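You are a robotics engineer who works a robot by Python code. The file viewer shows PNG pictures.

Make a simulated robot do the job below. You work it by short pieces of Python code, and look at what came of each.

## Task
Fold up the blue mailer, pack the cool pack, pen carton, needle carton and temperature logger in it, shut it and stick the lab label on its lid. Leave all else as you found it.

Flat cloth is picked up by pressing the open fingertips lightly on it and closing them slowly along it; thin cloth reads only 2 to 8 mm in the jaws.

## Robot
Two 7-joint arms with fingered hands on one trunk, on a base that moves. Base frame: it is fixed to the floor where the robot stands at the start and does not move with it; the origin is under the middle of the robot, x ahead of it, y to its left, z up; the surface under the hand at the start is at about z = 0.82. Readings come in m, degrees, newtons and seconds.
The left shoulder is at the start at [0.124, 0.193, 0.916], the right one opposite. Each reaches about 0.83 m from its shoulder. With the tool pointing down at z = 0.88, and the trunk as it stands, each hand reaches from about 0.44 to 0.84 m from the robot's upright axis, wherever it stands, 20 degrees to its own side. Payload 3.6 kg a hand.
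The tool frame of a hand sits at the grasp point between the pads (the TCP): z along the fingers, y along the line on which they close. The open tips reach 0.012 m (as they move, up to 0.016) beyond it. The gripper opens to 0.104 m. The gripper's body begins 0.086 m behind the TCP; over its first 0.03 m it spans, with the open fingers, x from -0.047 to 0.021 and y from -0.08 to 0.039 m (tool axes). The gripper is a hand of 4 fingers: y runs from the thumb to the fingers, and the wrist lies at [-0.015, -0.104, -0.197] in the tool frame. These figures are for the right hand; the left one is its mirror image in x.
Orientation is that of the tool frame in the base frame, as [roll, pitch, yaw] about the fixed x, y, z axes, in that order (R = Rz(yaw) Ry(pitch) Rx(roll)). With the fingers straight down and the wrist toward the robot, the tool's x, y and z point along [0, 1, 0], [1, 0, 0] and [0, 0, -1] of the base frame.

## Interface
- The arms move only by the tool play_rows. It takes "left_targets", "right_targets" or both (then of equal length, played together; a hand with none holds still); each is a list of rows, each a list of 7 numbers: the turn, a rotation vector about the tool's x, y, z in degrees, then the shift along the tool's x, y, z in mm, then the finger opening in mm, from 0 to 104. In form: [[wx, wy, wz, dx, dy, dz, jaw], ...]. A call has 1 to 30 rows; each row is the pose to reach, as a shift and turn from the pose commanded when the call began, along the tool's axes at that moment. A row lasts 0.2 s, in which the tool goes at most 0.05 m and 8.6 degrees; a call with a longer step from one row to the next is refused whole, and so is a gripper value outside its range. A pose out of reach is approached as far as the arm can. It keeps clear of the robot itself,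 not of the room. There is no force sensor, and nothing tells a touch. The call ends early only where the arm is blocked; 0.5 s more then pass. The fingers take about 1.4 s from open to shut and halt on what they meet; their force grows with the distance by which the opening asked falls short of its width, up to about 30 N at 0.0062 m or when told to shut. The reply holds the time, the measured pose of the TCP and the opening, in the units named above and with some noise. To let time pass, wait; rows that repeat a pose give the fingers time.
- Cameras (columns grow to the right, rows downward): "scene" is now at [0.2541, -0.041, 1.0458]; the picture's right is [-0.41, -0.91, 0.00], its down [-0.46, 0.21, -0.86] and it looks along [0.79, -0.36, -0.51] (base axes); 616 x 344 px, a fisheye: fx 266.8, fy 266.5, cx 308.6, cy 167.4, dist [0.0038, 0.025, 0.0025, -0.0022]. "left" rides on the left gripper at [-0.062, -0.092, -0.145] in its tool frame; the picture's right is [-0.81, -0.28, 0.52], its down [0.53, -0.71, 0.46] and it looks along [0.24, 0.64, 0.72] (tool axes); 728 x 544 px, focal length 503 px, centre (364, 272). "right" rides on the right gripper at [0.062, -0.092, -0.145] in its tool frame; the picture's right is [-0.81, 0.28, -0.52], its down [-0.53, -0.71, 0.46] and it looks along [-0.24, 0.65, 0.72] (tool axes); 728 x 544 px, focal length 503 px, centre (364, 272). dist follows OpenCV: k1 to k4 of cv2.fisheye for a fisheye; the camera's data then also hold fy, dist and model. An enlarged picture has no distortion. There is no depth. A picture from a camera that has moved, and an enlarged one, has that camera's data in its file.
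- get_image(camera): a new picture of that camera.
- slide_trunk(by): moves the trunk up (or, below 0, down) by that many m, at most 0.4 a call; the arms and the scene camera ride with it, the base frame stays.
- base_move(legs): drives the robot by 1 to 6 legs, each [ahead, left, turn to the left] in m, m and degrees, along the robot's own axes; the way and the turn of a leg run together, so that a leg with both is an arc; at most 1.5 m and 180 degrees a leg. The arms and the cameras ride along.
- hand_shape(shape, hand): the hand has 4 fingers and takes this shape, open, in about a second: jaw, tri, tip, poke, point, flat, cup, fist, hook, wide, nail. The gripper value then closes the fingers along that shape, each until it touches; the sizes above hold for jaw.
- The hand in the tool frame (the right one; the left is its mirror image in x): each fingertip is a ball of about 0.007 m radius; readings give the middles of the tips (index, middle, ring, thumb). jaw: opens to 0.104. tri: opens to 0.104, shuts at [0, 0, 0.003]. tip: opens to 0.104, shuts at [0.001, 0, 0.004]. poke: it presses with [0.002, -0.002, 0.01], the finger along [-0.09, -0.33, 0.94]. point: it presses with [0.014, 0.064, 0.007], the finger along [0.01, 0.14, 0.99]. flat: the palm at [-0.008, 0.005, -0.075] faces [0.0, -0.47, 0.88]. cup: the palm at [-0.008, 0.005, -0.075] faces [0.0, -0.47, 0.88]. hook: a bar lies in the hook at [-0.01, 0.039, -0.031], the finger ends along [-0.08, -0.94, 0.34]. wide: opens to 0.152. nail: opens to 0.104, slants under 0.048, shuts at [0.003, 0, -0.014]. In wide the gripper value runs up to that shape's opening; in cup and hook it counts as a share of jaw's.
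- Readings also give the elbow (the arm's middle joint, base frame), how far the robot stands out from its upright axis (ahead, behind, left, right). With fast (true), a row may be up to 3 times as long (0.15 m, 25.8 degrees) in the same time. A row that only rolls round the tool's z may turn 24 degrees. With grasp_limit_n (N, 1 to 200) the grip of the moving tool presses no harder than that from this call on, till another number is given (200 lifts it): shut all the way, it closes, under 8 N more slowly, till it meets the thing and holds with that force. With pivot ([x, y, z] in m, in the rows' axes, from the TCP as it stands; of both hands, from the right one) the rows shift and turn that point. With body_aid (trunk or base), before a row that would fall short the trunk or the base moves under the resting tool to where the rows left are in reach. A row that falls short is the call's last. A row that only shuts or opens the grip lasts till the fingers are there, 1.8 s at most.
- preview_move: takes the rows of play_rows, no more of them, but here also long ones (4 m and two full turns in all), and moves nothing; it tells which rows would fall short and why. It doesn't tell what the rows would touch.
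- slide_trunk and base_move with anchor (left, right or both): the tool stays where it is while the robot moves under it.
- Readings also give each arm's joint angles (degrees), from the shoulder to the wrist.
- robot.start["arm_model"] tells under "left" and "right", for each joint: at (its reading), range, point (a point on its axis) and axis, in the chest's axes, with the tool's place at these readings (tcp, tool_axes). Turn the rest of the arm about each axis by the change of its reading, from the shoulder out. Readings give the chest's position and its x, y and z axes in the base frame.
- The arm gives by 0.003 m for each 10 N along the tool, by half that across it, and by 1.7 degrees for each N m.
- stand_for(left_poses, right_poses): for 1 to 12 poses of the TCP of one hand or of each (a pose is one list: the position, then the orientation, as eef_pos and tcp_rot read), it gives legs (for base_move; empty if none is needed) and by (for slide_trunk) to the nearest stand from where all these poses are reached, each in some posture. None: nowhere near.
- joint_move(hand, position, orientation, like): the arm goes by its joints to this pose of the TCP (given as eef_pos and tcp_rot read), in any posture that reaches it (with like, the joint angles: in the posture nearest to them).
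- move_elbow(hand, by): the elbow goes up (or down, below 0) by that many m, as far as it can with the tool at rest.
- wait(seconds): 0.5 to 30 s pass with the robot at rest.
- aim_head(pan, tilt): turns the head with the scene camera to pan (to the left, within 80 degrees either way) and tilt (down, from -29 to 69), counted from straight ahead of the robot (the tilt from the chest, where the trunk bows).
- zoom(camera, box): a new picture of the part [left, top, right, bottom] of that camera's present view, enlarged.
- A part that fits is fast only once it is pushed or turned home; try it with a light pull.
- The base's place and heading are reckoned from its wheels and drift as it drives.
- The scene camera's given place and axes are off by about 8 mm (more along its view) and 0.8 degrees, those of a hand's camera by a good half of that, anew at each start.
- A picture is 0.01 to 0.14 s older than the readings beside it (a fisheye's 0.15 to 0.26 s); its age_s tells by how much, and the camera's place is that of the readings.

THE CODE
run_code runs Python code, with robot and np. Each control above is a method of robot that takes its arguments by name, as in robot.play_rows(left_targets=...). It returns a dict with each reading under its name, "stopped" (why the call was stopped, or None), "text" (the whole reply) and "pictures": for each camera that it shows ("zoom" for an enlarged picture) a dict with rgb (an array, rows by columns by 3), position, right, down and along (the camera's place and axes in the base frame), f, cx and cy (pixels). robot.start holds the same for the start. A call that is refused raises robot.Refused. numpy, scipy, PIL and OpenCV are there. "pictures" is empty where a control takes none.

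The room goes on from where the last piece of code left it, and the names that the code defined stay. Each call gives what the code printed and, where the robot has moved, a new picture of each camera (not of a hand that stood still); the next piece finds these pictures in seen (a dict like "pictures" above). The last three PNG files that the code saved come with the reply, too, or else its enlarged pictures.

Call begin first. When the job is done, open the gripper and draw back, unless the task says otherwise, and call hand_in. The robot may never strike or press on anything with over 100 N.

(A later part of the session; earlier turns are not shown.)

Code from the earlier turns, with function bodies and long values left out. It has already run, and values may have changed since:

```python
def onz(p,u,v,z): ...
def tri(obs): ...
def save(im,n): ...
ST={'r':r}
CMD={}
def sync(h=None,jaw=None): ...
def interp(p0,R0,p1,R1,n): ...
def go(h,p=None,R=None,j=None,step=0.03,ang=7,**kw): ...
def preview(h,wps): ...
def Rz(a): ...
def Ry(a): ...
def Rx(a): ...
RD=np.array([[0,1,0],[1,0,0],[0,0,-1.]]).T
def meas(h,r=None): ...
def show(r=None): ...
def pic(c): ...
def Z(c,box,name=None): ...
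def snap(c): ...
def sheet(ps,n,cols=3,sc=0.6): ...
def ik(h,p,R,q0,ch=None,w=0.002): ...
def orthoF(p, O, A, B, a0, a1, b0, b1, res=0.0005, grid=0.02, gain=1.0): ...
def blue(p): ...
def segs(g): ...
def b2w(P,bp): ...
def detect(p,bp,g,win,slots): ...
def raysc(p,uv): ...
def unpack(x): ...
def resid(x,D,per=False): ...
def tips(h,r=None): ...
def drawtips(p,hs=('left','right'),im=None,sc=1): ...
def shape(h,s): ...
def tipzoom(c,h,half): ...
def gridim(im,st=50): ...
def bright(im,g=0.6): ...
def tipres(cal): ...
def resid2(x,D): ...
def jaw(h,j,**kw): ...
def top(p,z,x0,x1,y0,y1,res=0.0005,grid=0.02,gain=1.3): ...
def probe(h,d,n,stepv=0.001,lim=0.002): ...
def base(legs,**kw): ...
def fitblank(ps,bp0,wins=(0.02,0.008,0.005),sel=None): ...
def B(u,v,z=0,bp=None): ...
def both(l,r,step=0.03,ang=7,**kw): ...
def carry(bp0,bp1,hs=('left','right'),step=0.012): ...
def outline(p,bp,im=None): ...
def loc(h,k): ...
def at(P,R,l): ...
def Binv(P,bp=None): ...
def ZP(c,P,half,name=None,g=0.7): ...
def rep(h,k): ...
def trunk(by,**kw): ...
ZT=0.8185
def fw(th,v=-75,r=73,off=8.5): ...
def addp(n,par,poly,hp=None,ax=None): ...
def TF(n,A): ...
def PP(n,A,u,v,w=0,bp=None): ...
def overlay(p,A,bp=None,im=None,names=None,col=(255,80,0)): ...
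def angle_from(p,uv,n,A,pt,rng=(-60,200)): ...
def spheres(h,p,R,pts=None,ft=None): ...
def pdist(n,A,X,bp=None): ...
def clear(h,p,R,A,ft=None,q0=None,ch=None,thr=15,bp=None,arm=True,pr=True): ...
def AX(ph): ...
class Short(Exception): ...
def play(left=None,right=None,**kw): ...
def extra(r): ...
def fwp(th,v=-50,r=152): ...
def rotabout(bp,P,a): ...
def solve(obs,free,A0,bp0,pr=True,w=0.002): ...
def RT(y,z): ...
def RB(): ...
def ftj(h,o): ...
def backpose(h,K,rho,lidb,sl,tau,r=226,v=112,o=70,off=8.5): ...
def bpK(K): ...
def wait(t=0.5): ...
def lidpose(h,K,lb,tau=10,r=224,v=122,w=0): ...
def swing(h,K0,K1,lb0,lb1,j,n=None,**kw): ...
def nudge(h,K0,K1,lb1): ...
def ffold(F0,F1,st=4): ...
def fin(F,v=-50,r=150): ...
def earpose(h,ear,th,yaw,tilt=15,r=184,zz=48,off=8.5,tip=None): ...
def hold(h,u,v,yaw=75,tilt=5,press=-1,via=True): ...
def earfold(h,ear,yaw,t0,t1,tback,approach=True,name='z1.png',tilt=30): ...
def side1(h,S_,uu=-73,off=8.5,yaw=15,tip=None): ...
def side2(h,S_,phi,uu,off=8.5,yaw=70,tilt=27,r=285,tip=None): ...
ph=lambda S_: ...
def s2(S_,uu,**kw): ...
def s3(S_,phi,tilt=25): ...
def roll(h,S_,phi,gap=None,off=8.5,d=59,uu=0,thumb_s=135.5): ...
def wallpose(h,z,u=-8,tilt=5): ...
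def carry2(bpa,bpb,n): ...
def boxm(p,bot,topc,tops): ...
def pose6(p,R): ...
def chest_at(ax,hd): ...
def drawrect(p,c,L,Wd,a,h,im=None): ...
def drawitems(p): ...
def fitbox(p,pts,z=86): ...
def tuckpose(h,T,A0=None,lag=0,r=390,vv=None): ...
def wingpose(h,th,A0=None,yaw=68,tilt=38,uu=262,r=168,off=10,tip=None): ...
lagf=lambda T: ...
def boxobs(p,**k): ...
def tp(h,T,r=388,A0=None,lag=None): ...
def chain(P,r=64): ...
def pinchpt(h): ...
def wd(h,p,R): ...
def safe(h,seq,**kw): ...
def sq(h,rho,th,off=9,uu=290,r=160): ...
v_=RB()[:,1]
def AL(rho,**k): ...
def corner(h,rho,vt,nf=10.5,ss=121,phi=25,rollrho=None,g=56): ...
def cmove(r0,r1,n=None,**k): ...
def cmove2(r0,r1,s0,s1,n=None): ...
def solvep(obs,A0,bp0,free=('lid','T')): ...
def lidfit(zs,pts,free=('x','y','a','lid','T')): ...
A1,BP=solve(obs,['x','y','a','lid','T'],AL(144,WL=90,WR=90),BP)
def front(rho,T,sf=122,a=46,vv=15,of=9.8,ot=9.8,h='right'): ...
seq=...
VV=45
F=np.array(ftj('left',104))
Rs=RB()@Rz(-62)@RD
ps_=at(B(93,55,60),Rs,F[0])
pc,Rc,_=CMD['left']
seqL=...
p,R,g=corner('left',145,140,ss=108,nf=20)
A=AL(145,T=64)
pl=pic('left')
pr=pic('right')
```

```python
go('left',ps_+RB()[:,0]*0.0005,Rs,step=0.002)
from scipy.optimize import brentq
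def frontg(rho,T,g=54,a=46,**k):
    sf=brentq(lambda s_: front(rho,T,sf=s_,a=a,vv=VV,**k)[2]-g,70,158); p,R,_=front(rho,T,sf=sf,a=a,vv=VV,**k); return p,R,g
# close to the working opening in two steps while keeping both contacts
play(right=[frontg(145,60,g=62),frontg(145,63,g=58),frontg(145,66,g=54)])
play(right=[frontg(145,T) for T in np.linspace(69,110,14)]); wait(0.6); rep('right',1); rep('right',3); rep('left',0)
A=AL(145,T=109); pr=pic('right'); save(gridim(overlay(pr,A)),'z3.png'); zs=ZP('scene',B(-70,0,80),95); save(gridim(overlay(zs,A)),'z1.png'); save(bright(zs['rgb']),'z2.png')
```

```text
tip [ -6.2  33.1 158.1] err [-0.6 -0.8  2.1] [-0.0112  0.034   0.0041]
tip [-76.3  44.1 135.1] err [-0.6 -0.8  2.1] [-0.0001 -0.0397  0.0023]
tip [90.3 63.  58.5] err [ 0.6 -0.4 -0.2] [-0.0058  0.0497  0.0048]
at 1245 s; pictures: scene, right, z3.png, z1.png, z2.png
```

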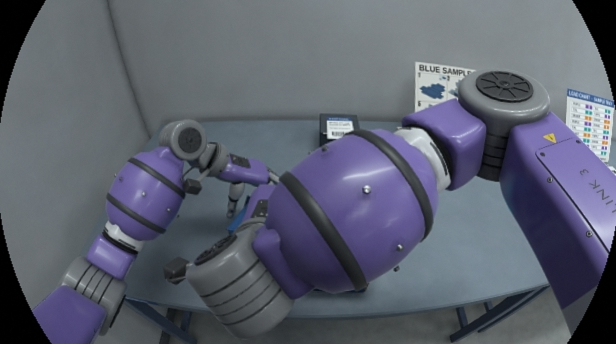

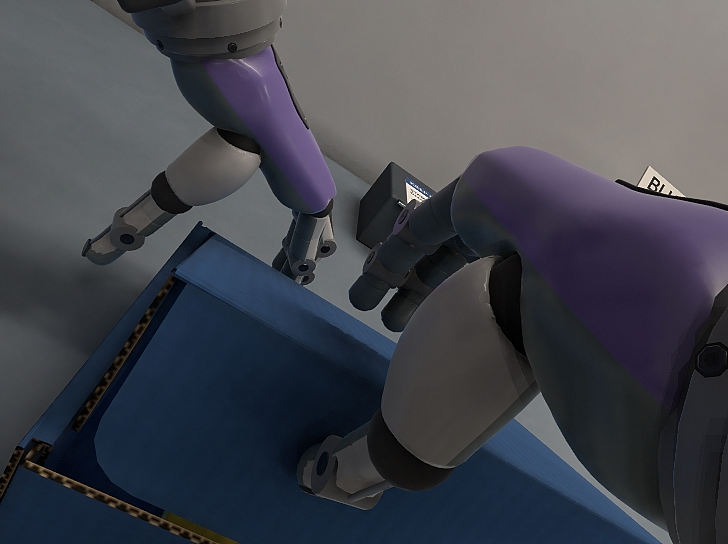

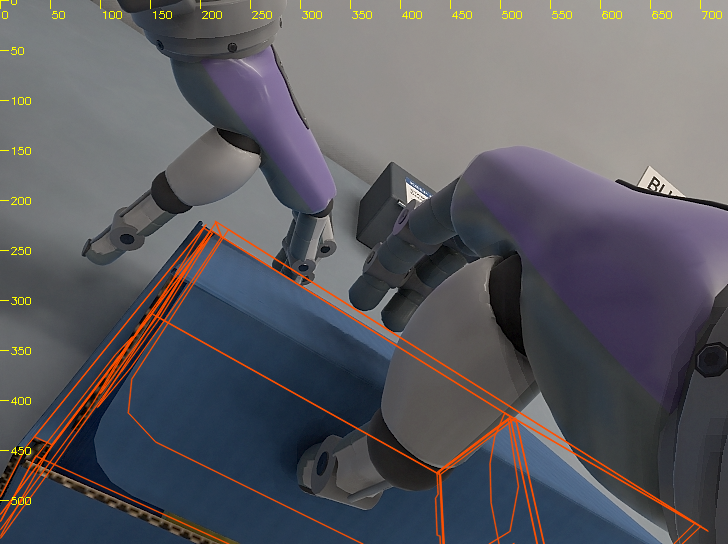

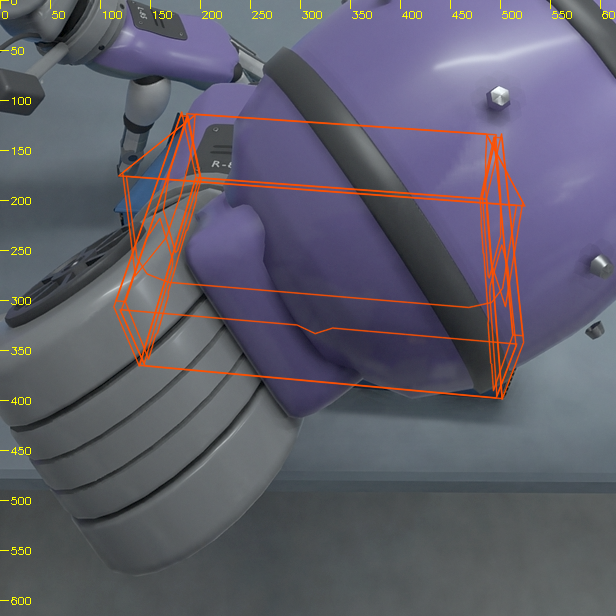

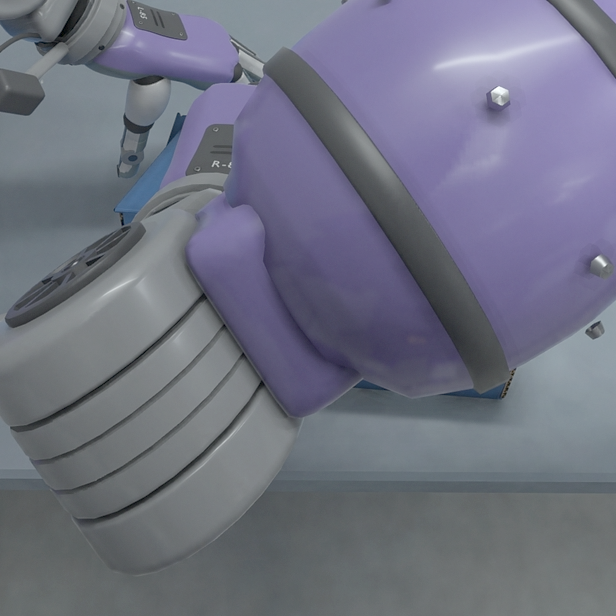

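```python
z=Z('right',[0,380,260,544],'z0.png'); save(gridim(bright(z['rgb'])),'z1.png')
obs=[(pr,'lid',(324,114.5,-2),(173,270)),(pr,'T',(385,110,-2.8),(95,440)),(pr,'T',(402.5,92,-2.8),(130,494)),(pr,'base',(81.5,126.5,82.5),(201,222)),(pr,'base',(-81.5,126.5,82.5),(18,448)),(pr,'F',(-164.5,120,-1.4),(30,463)),(zs,'base',(-82.5,-126.5,-2),(502,401)),(zs,'base',(81.5,126.5,82.5),(179,114)),(zs,'lid',(324,114.5,-2),(114,210))]
A2,bp2=solve(obs,['x','y','a','lid','T'],AL(152,T=105),BP)
print('tip',Binv(PP('T',A2,402.5,0,-2.8,bp=bp2)),'wall',Binv(PP('F',A2,-164.5,50,0,bp=bp2)))
save(gridim(overlay(pr,A2,bp2)),'z2.png')
```

```text
{'K': 90.0, 'lid': 62.5, 'F': 89.0, 'eKR': 90.0, 'eFR': 90.0, 'SR': 90.0, 'PR': 90.0, 'IR': 90.0, 'eKL': 90.0, 'eFL': 90.0, 'SL': 90.0, 'PL': 90.0, 'IL': 90.0, 'T': 104.6, 'WL': 90.0, 'WR': 90.0} [ 0.4355 -0.1133  0.8213 -3.8717] res [1.6 2.1 3.5 2.2 0.5 1.2 0.7 0.6 1.6]
tip [-80.8338   0.7352  82.1399] wall [-83.7645  50.7199  84.4874]
at 1245 s; pictures: z0.png, z1.png, z2.png
```

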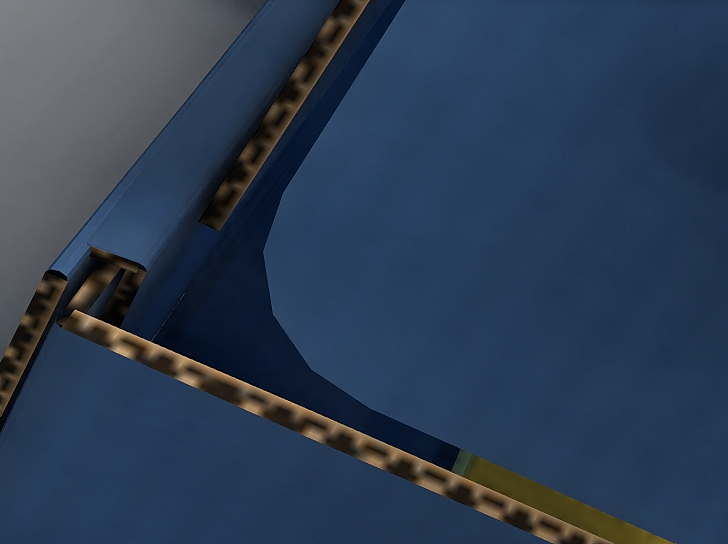

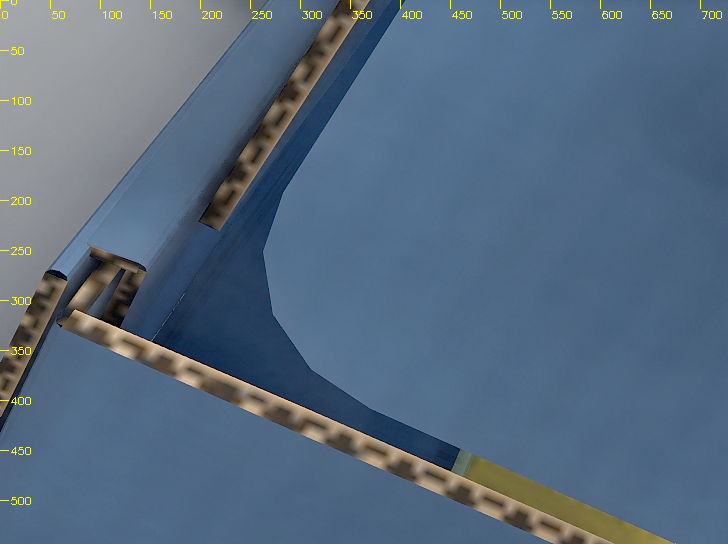

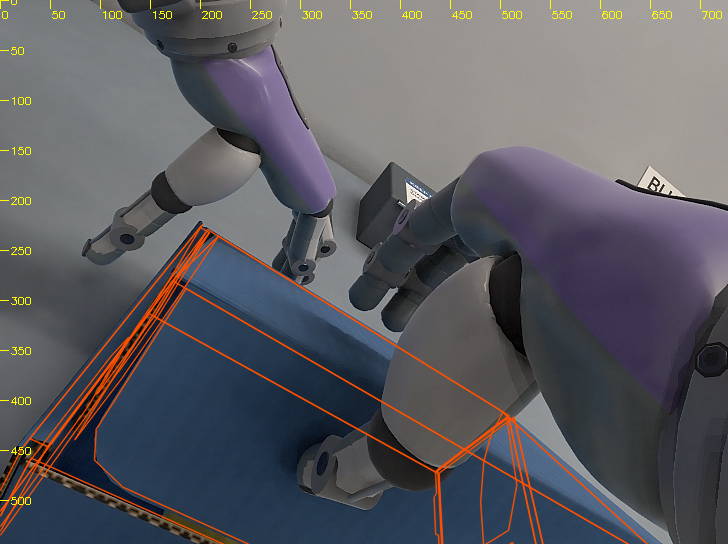

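```python
BP=bp2; u_=RB()[:,0]
go('right',CMD['right'][0]+u_*0.002); wait(0.4); rep('right',3)
z=Z('right',[0,380,260,544],'z0.png'); save(gridim(bright(z['rgb'])),'z1.png')
go('right',CMD['right'][0]-u_*0.002+[0,0,-0.012],step=0.003); wait(0.5); rep('right',3); rep('right',1); rep('left',0)
z=Z('right',[0,340,300,544],'z0.png'); save(gridim(bright(z['rgb'])),'z2.png'); pr=pic('right'); save(gridim(pr['rgb']),'z3.png')
```

```text
tip [-67.9  42.5 134.9] err [-0.6 -1.8  0.3] [ 0.0001 -0.0339  0.0027]
tip [-71.8  43.4 124.6] err [-1.5 -0.6  1.7] [-0.0002 -0.0347  0.0021]
tip [ -6.5  32.1 145.7] err [-1.5 -0.6  1.7] [-0.0112  0.034   0.0041]
tip [92.7 60.1 60.4] err [ 1.8 -1.1  1.6] [-0.0059  0.0504  0.0047]
at 1249 s; pictures: scene, right, z0.png, z2.png, z3.png
```

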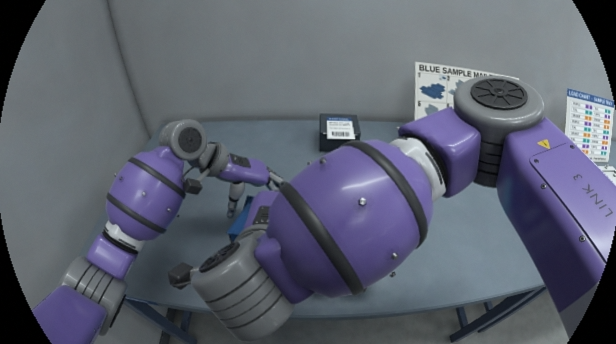

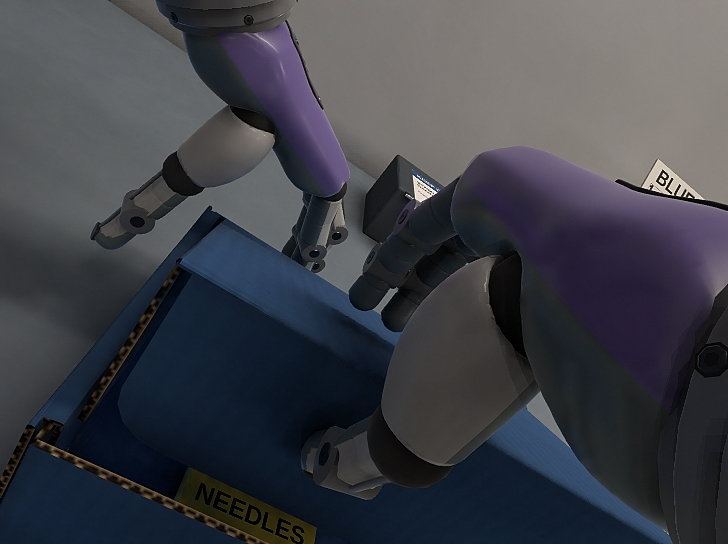

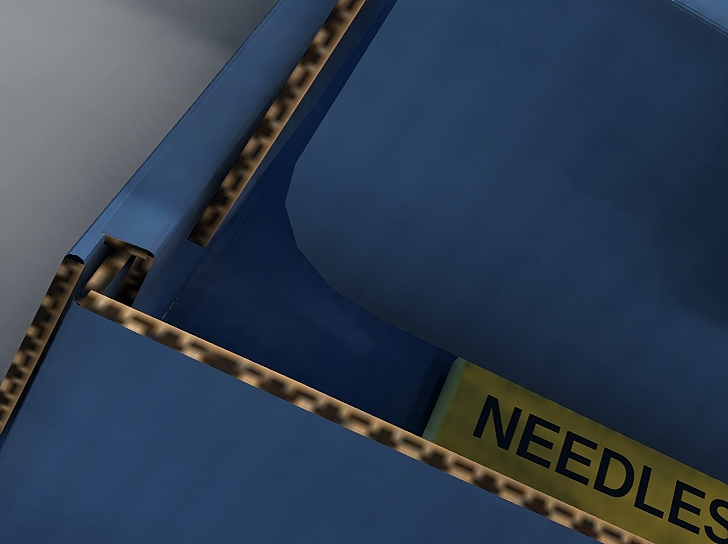

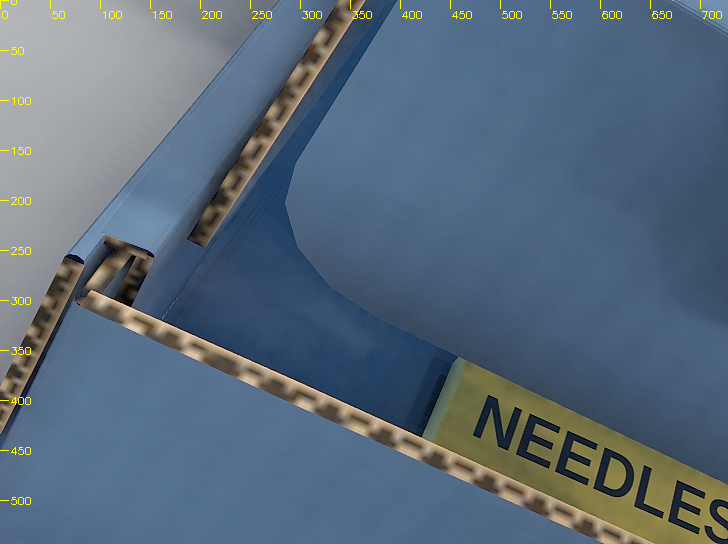

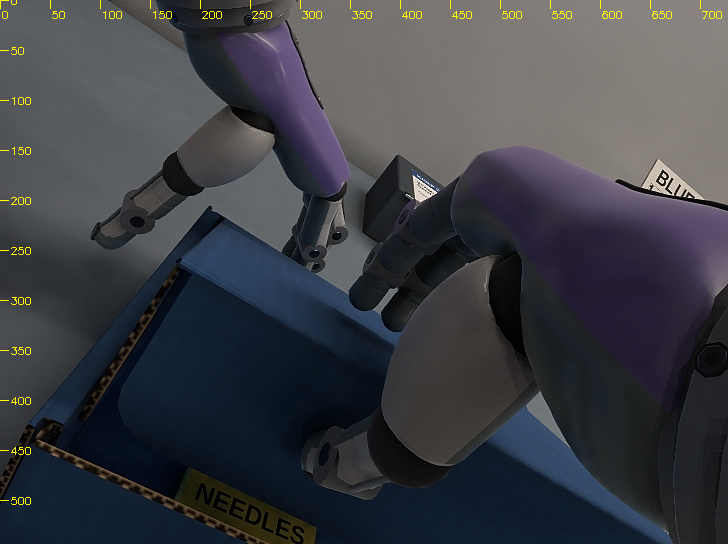

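```python
obs=[(pr,'lid',(324,114.5,-2),(177,261)),(pr,'T',(385,110,-2.8),(118,402)),(pr,'T',(402.5,92,-2.8),(140,447)),(pr,'base',(81.5,126.5,82.5),(211,206)),(pr,'base',(-81.5,126.5,82.5),(27,427)),(pr,'F',(-164.5,120,-1.4),(38,442))]
A2,bp2=solve(obs,['lid','T'],AL(154,T=115),BP)
print('tip',Binv(PP('T',A2,402.5,0,-2.8,bp=bp2)))
t3=tips('right'); print([Binv(t).round(1) for t in t3])
for rho in (155,158,161,164):
    for T in (104,108): print(rho,T,Binv(PP('T',AL(rho,T=T),402.5,0,-2.8)).round(1),Binv(PP('T',AL(rho,T=T),324+28,0,-9.8)).round(1),Binv(PP('lid',AL(rho,T=T),164.5+105,0,-9.8)).round(1))
save(gridim(overlay(pr,A2,bp2)),'z2.png')
```

```text
{'K': 90.0, 'lid': 65.0, 'F': 89.0, 'eKR': 90.0, 'eFR': 90.0, 'SR': 90.0, 'PR': 90.0, 'IR': 90.0, 'eKL': 90.0, 'eFL': 90.0, 'SL': 90.0, 'PL': 90.0, 'IL': 90.0, 'T': 115.8, 'WL': 90.0, 'WR': 90.0} [ 0.4355 -0.1133  0.8213 -3.8717] res [1.9 0.8 2.2 2.7 1.5 2.6]
tip [-64.746   -0.      73.3609]
[array([ -6. ,  49.1, 145.8]), array([ -6.5,  32.1, 145.7]), array([ -7.7,  14.6, 149.7]), array([-71.8,  43.4, 124.6])]
155 104 [-80.8   0.   75.4] [-78.   -0.  126.3] [ -9.5  -0.  137.8]
155 108 [-75.4  -0.   74.3] [-76.2  -0.  125.3] [ -9.5  -0.  137.8]
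158 104 [-80.1   0.   66.9] [-80.    0.  117.9] [-12.2  -0.  132.9]
158 108 [-74.7  -0.   66.1] [-78.1  -0.  117. ] [-12.2  -0.  132.9]
161 104 [-78.9   0.   58.5] [-81.5   0.  109.4] [-14.6   0.  128. ]
161 108 [-73.5  -0.   58. ] [-79.6   0.  108.6] [-14.6   0.  128. ]
164 104 [-77.4   0.   50.1] [-82.6   0.  100.8] [-16.7  -0.  122.9]
164 108 [-71.9  -0.   49.9] [-80.6   0.  100.1] [-16.7  -0.  122.9]
at 1249 s; pictures: z2.png
```

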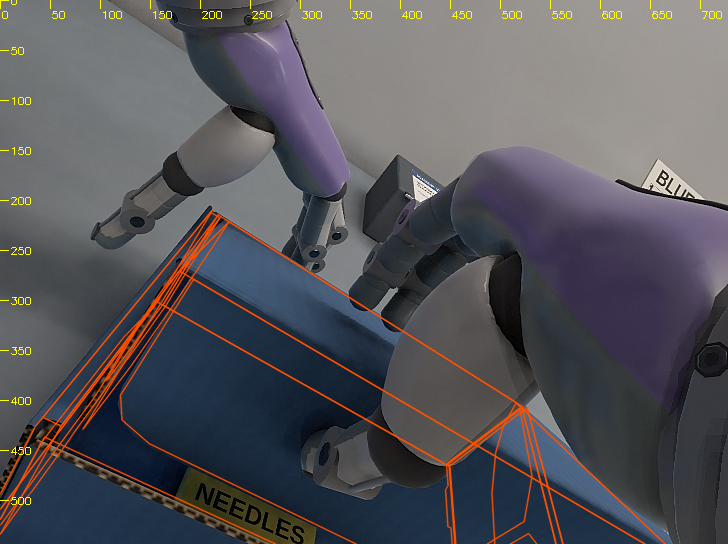

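```python
u_=RB()[:,0]
go('right',CMD['right'][0]-u_*0.007+[0,0,-0.0145],step=0.004); wait(0.3); rep('right',1); rep('right',3)
Pf=CMD['right'][0]+CMD['right'][1]@np.array(ftj('right',54)[1]); R0=CMD['right'][1]; tilt0=np.degrees(np.arcsin(R0[:,2]@u_)); print(Binv(Pf),tilt0)
rows=[]
for g_,t_ in ((60,tilt0-2),(67,tilt0-4),(74,tilt0-6),(80,tilt0-8),(86,tilt0-10)):
    R=RB()@Ry(-t_)@RD; rows.append((at(Pf,R,ftj('right',g_)[1]),R,g_))
play(right=rows); wait(0.4); rep('right',1); rep('right',3)
z=Z('right',[0,300,330,544],'z0.png'); save(gridim(bright(z['rgb'])),'z1.png')
Rz_=rows[-1][1]; vv_=Binv(Pf)[1]
def lp(rho,sf,off=9.8,R=None,vv=None,g=86): 
    R=Rz_ if R is None else R
    return at(PP('lid',AL(rho),164.5+sf,vv_ if vv is None else vv,-off),R,ftj('right',g)[1]),R,g
play(right=[lp(r_,105) for r_ in np.linspace(161,174,7)]); wait(0.5); rep('right',1)
pr=pic('right'); save(gridim(overlay(pr,AL(174,T=95))),'z3.png')
```

```text
tip [-10.9  32.2 132.6] err [ 0.8 -1.2  2.6] [-0.0104  0.0344  0.0041]
tip [-77.4  43.5 109.2] err [ 0.8 -1.2  2.6] [ 0.0005 -0.0362  0.0031]
[-12.033   33.2534 129.9229] 20.028732107221092
tip [-10.4  31.  132.6] err [ 1.  -1.9  1.4] [-0.0109  0.0509  0.003 ]
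tip [-110.9   41.8  114.2] err [ 1.  -1.9  1.4] [-0.0001 -0.0513  0.0035]
tip [-20.   31.  107.3] err [ 2.1 -2.   1.8] [-0.0109  0.0498  0.0039]
at 1255 s; pictures: scene, right, z0.png, z1.png, z3.png
```

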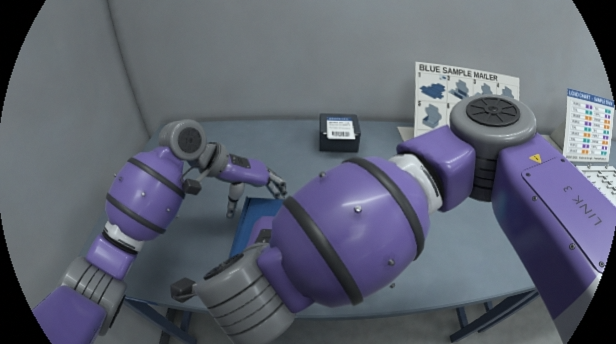

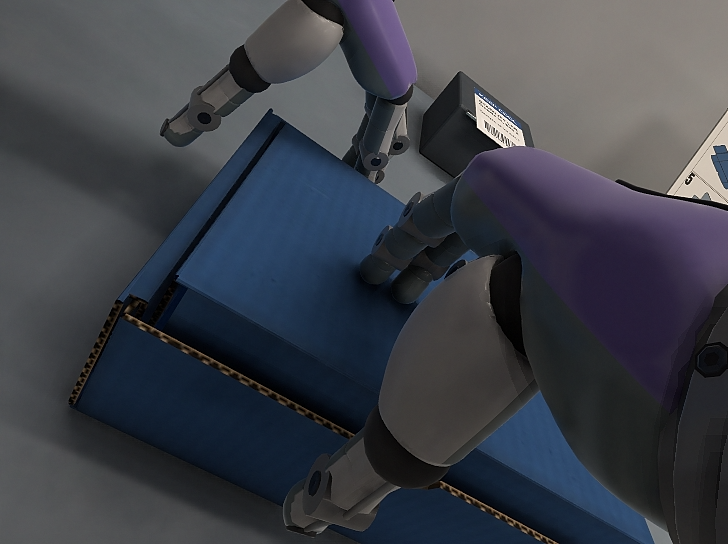

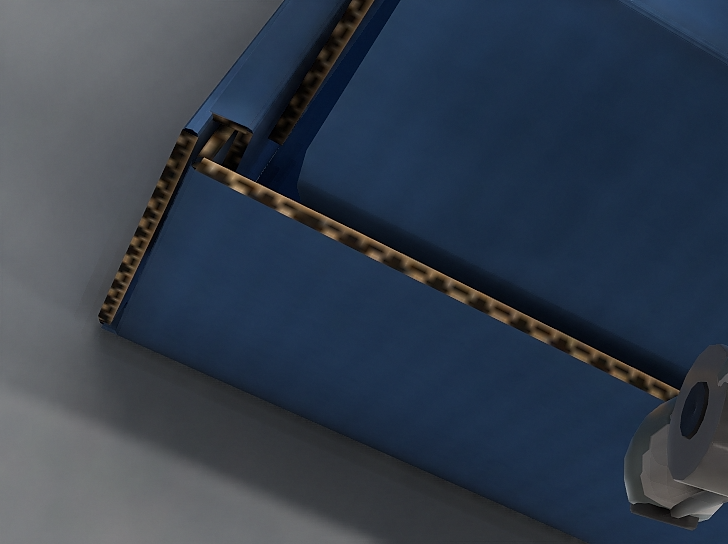

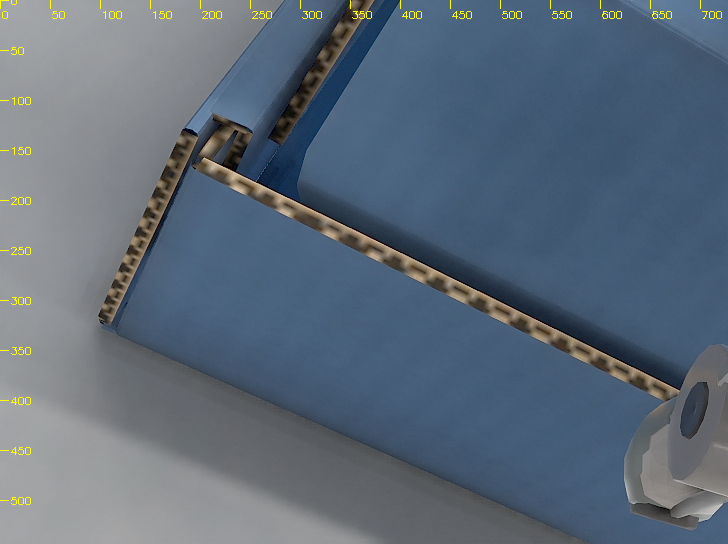

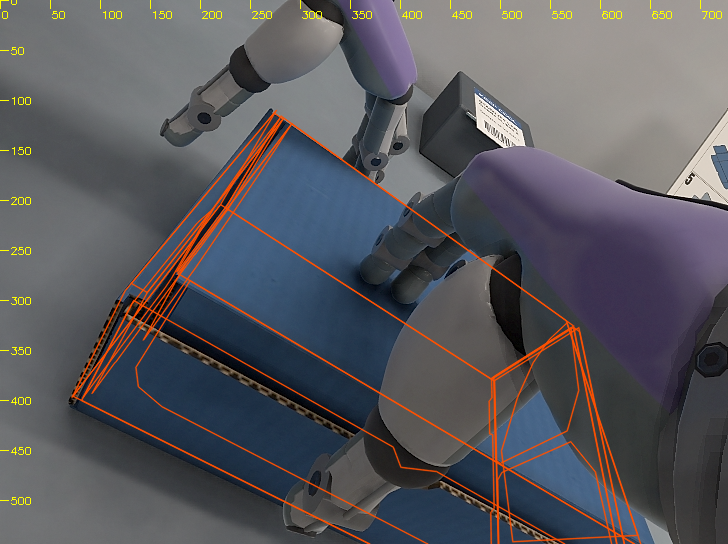

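```python
for r_ in (176,178,180,181.5,183,184.5):
    play(right=[lp(r_,107)]); wait(0.3); d=meas('right')[0]-CMD['right'][0]; print(r_,(d*1000).round(1),[round(Binv(t)[2],1) for t in tips('right')[:3]])
    if d[2]>0.0048: break
wait(1.0)
z=Z('right',[40,230,380,484],'z0.png'); save(gridim(bright(z['rgb'])),'z1.png'); pr=pic('right'); save(gridim(overlay(pr,AL(180,T=90))),'z3.png')
```

```text
176 [ 1.8 -1.   0.4] [np.float64(101.7), np.float64(102.1), np.float64(105.3)]
178 [ 0.6 -1.8  1.1] [np.float64(98.7), np.float64(100.0), np.float64(102.3)]
180 [ 1.6 -1.7  1.5] [np.float64(95.3), np.float64(96.6), np.float64(98.9)]
181.5 [ 1.7 -1.9  1.5] [np.float64(92.4), np.float64(94.5), np.float64(96.0)]
183 [ 1.3 -1.   2.1] [np.float64(90.6), np.float64(91.3), np.float64(94.3)]
184.5 [ 0.7 -2.1  4.3] [np.float64(90.5), np.float64(92.7), np.float64(94.2)]
at 1262 s; pictures: scene, right, z0.png, z1.png, z3.png
```

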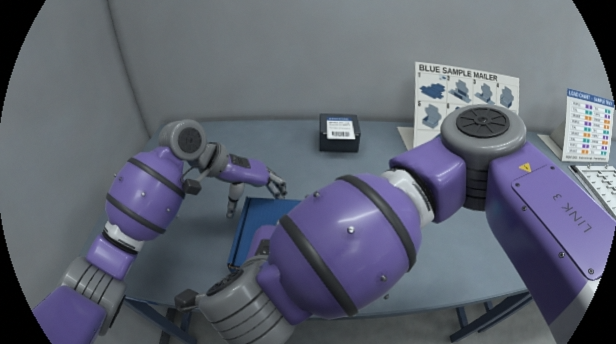

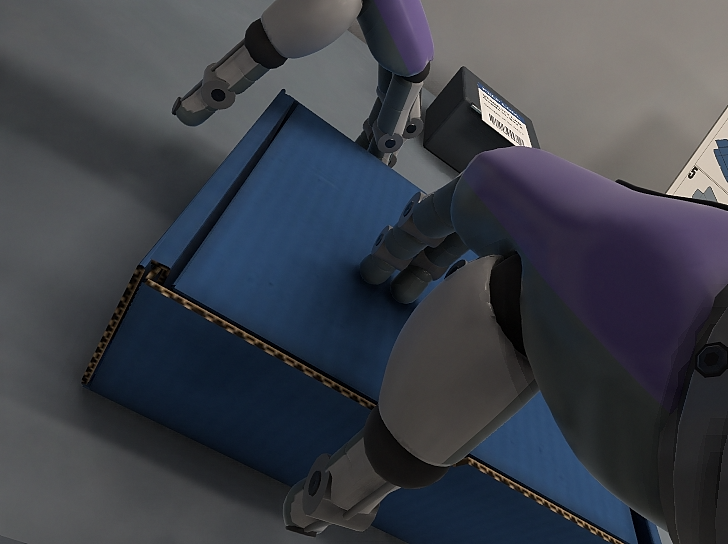

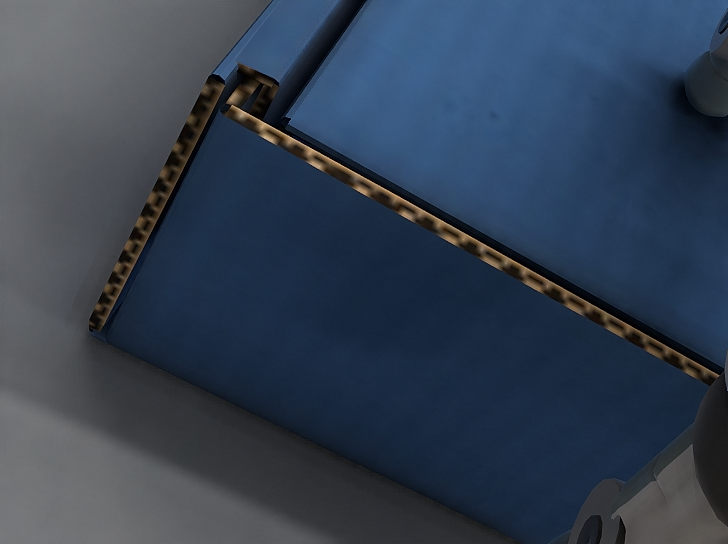

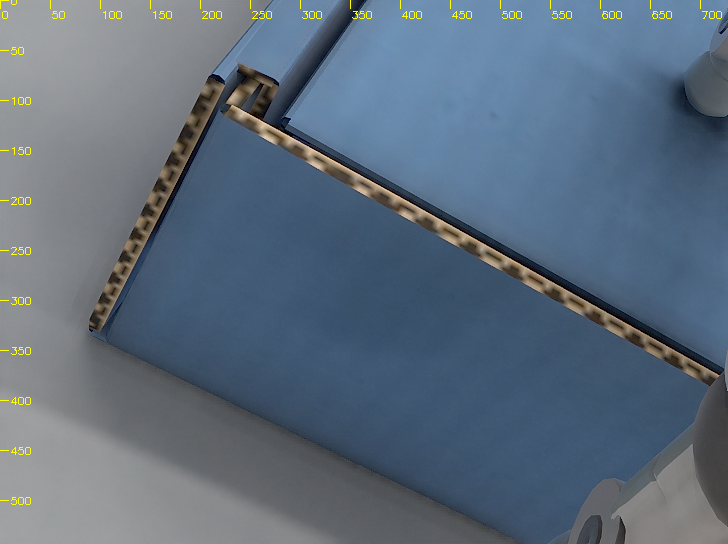

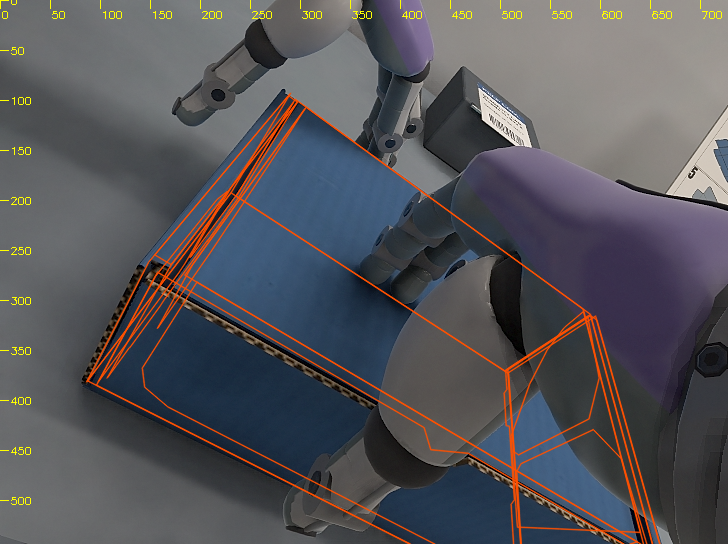

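```python
p0=CMD['right'][0].copy()
go('right',p0+[0,0,0.016],step=0.003); wait(1.0); print([round(Binv(t)[2],1) for t in tips('right')[:3]])
z=Z('right',[40,260,380,514],'z0.png'); save(gridim(bright(z['rgb'])),'z1.png')
go('right',p0+[0,0,0.04],step=0.005); wait(1.5)
pr=pic('right'); save(gridim(overlay(pr,AL(180,T=90))),'z3.png'); pl=pic('left'); save(bright(pl['rgb']),'z2.png')
```

```text
[np.float64(101.3), np.float64(101.5), np.float64(104.9)]
at 1268 s; pictures: scene, right, z1.png, z3.png, z2.png
```

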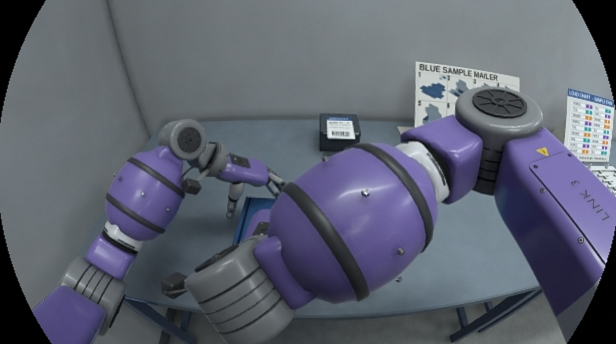

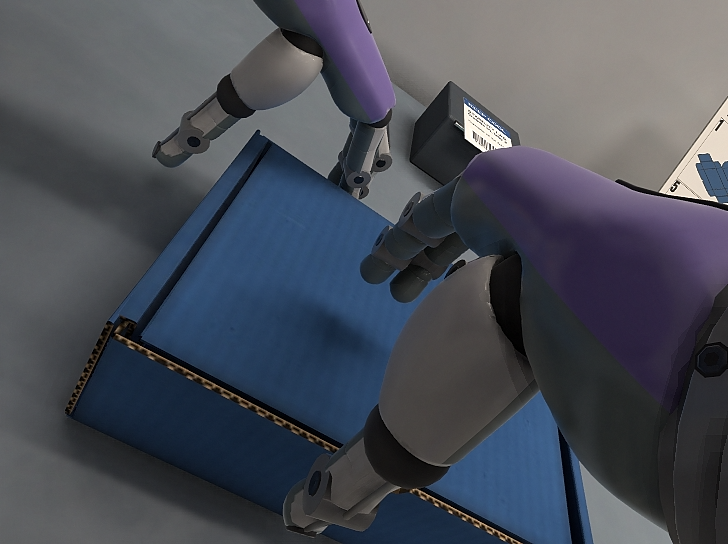

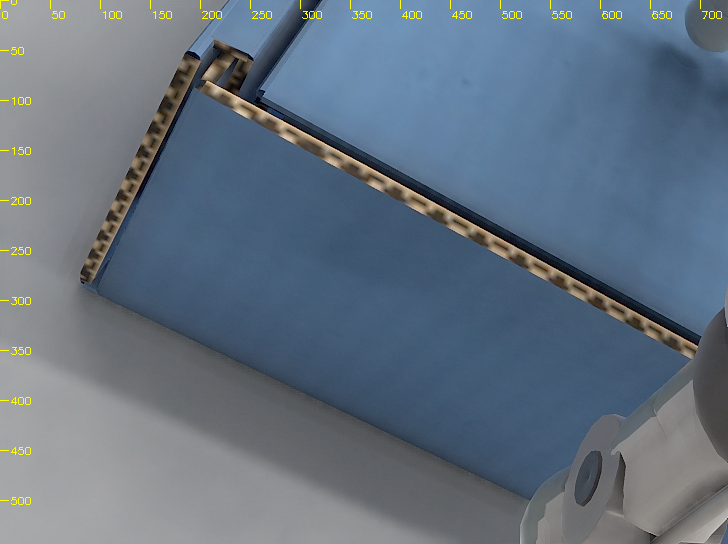

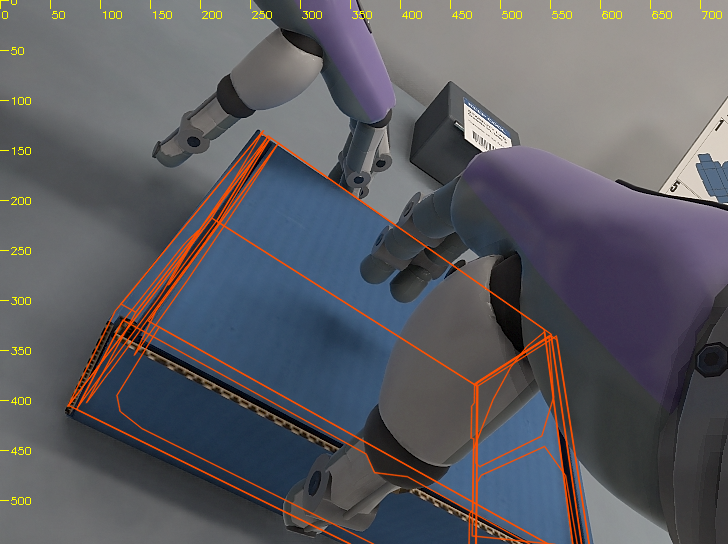

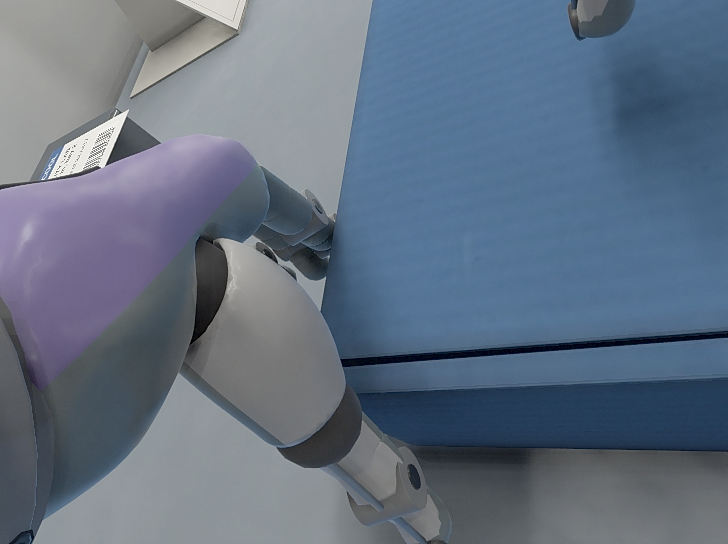

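```python
u_=RB()[:,0]; v_=RB()[:,1]
go('left',CMD['left'][0]+u_*0.012,step=0.004); go('left',CMD['left'][0]+v_*0.04+[0,0,0.08],step=0.02); safe('left',[(np.array([0.48,0.15,1.0]),Rz(-50)@Ry(-15)@RD)])
safe('right',[(np.array([0.45,-0.12,1.02]),Ry(-5)@RD),(np.array([0.52,-0.30,1.04]),Rz(15)@Ry(-5)@RD),(np.array([0.55,-0.36,1.02]),Rz(10)@RD)]); wait(5); sync(); show()
zs=ZP('scene',B(0,0,50),100); save(gridim(zs['rgb']),'z1.png')
zd=ZP('scene',np.array([0.80,-0.21,0.87]),28); save(gridim(zd['rgb']),'z2.png'); pr=pic('right'); pl=pic('left')
zr=ZP('right',np.array([0.80,-0.21,0.87]),110); save(gridim(zr['rgb']),'z3.png')
```

```text
left [0.4787 0.1498 1.0004] gap 0.1036 jaw err [0. 0. 0.] [0. 0. 0.] elb [0.142 0.286 1.021] q [52.5, 46.2, -0.6, 100.5, 83.5, -81.7, -34.4]
right [ 0.5501 -0.3627  1.0187] gap 0.0862 jaw err [0. 0. 0.] [0. 0. 0.] elb [ 0.227 -0.577  1.223] q [124.9, 60.3, -99.2, 103.7, 70.5, -58.9, 42.1]
at 1282 s; pictures: scene, right, left, z1.png, z2.png, z3.png
```

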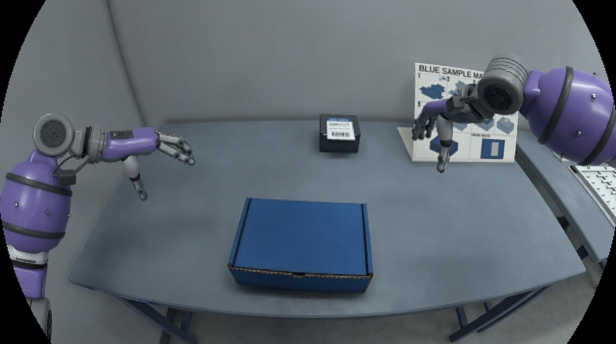

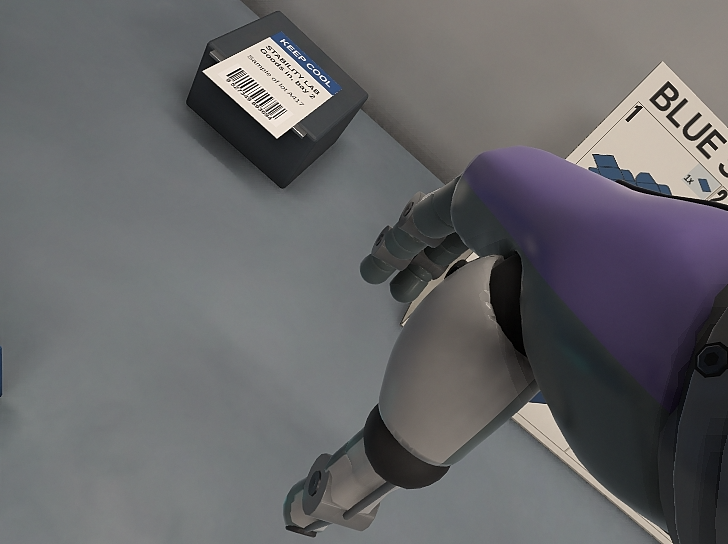

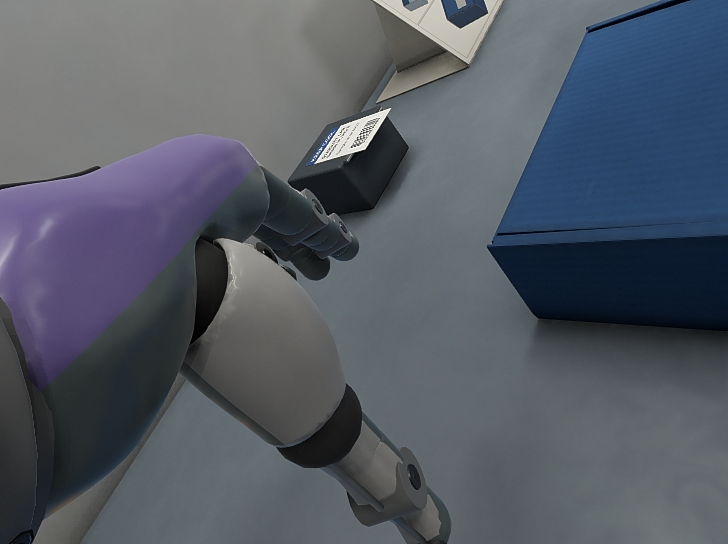

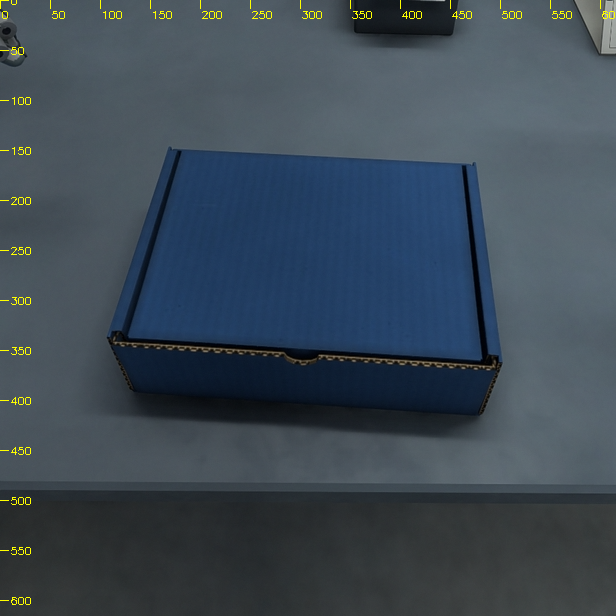

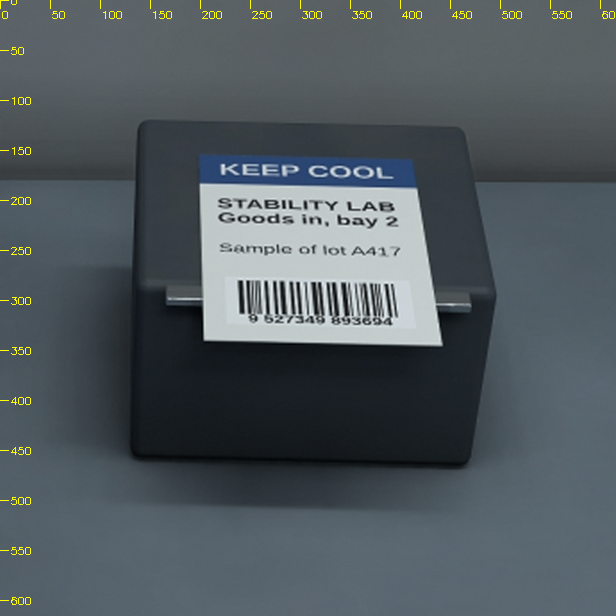

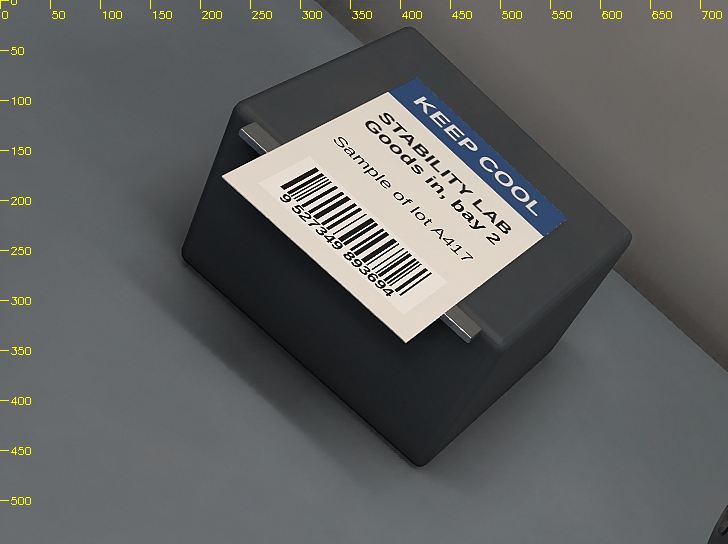

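```python
zl=ZP('left',np.array([0.80,-0.21,0.88]),70); save(gridim(zl['rgb']),'z1.png')
for n,a,b in (('NL',(204,340),(222,176)),('NR',(442,346),(406,342)),('FR',(412,159),(567,219)),('FL',(199,154),(417,78)),('barL',(166,303),(239,137)),('barR',(470,312),(470,342))):
    print(n,tri([(zd,*a),(zr,*b)]))
print([onz(zr,*q,ZT).round(3) for q in ((183,258),(420,467),(553,352))])
BP=fitbox(zs,[(107,336),(502,362),(476,163),(169,148)],z=85)
zc=Z('scene',[468,132,518,164],'z2.png')
```

```text
NL (array([ 0.7535, -0.1721,  0.8943]), array([0.0017, 0.0017]))
NR (array([ 0.7524, -0.2481,  0.8938]), array([0.0019, 0.0019]))
FR (array([ 0.8643, -0.2507,  0.8951]), array([0.0018, 0.0018]))
FL (array([ 0.8664, -0.1749,  0.895 ]), array([0.0017, 0.0017]))
barL (array([ 0.7786, -0.1609,  0.8904]), array([0.0011, 0.0011]))
barR (array([ 0.7779, -0.2607,  0.8898]), array([0.0021, 0.0021]))
[array([ 0.791, -0.152,  0.818]), array([ 0.789, -0.269,  0.818]), array([ 0.898, -0.273,  0.818])]
c [ 0.431  -0.1134  0.9063] size 0.1633 0.2529 a -2.9
at 1282 s; pictures: z1.png, z2.png
```

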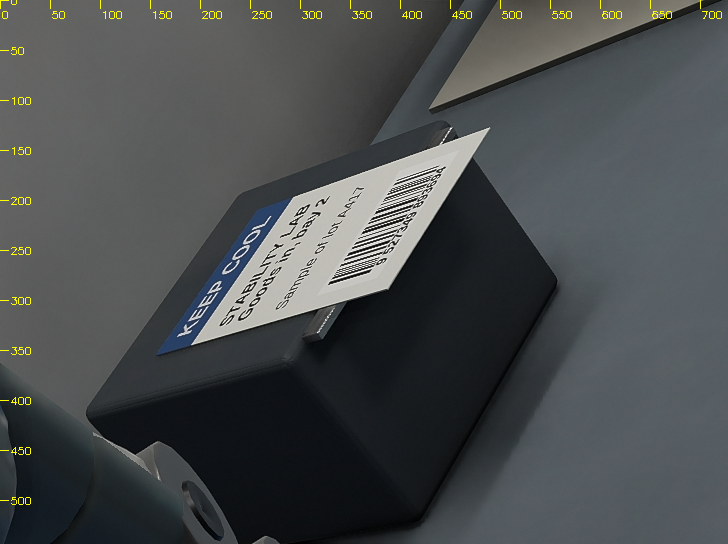

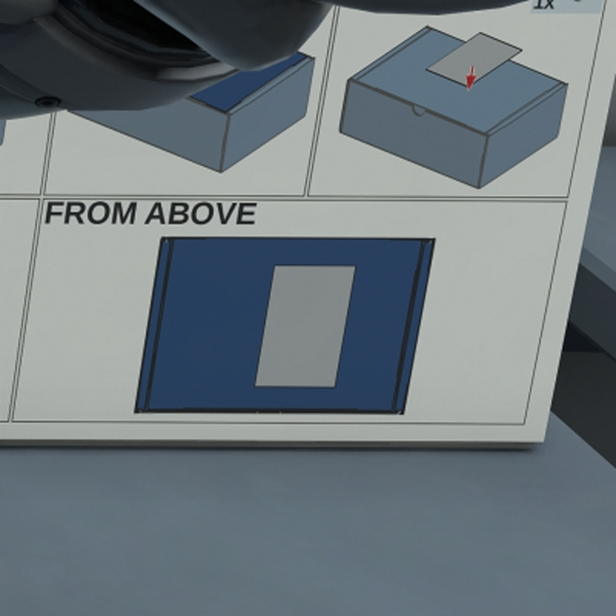

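```python
for n,a,b,c in (('NL',(204,340),(222,176),(388,290)),('NR',(442,346),(406,342),(490,128)),('FL',(199,154),(417,78),(157,354))):
    print(n,tri([(zd,*a),(zr,*b),(zl,*c)]))
import cv2
H=cv2.getPerspectiveTransform(np.float32([(163,238),(435,239),(403,413),(135,412)]),np.float32([(82.5,126.5),(82.5,-126.5),(-82.5,-126.5),(-82.5,126.5)]))
print(cv2.perspectiveTransform(np.float32([[(274,265),(356,266),(335,387),(255,386)]]),H).round(1))
def RU(al,yaw=0): return Rz(yaw)@Ry(al)@RT([0,0,-1.],[1.,0,0])
print(RU(20).round(2))
ch=chest_at((0.04,-0.1395),2.2)
for nm,p,R,c_ in (('pick',np.array([0.76,-0.213,0.894]),RU(0,-1),ch),('place',B(-48,-22,115),RU(20,-3),None)):
    sols=[]
    for q0 in ([60,25,-30,70,0,-40,150],[60,25,-30,70,-100,-40,-100],[60,25,-30,70,150,40,0],[60,25,-30,70,100,40,60],[60,25,-30,70,0,-40,-160],[60,25,-30,70,-150,40,0],[60,25,-30,70,100,-40,60]):
        q,e,a,pts=ik('right',p,R,q0,c_); print(nm,q.round(0),round(e*1000),round(a,1),pts[3].round(2))
print(ST['r']['right_joint angles'])
```

```text
NL (array([ 0.7542, -0.1719,  0.8943]), array([0.0022, 0.0013, 0.0009]))
NR (array([ 0.7526, -0.248 ,  0.8943]), array([0.0024, 0.0013, 0.0011]))
FL (array([ 0.8676, -0.1747,  0.8947]), array([0.0021, 0.0013, 0.0008]))
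[[[ 57.6  19. ]
  [ 57.  -57.5]
  [-57.8 -58. ]
  [-57.1  17.5]]]
[[ 0.   -0.34  0.94]
 [-1.    0.    0.  ]
 [ 0.   -0.94 -0.34]]
pick [ 55. -22.  12.  76. -19. -49. 171.] 5 3.8 [ 0.27 -0.21  0.96]
pick [  61.    6.  -32.   75.   -7.  -58. -142.] 0 0.0 [ 0.31 -0.34  0.96]
pick [ 56.  -7. -13.  75. 163.  55.  21.] 0 0.0 [ 0.29 -0.28  0.95]
pick [ 56.  -7. -13.  75. 163.  55.  21.] 0 0.0 [ 0.29 -0.28  0.95]
pick [  60.    5.  -30.   75.   -8.  -58. -144.] 0 0.0 [ 0.31 -0.33  0.96]
pick [  92.   23.  -91.   75. -163.   55.   83.] 0 0.0 [ 0.39 -0.41  1.08]
pick [ 56.  -7. -13.  75. 163.  55.  21.] 0 0.0 [ 0.29 -0.28  0.95]
place [ 12. -22. -29. 139. -33. -97. 171.] 26 15.0 [-0.01 -0.2   0.92]
place [  28.  -11.  -43.  130.  -32. -112. -152.] 0 0.0 [ 0.07 -0.25  0.9 ]
place [ 22. -18. -40. 130. 141. 106.  19.] 0 0.0 [ 0.04 -0.21  0.91]
place [ 27. -12. -43. 130. 146. 111.  26.] 0 0.0 [ 0.07 -0.24  0.9 ]
place [  83.   18.  -85.  130.   29. -114.  -79.] 0 0.0 [ 0.3  -0.38  1.04]
place [  83.   18.  -85.  130. -151.  114.  100.] 0 0.0 [ 0.3  -0.38  1.04]
place [ 18. -22. -38. 130. 137. 102.  15.] 0 0.0 [ 0.02 -0.19  0.92]
[124.9, 60.3, -99.2, 103.7, 70.5, -58.9, 42.1]
at 1282 s; pictures: none, as the robot has not moved
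```

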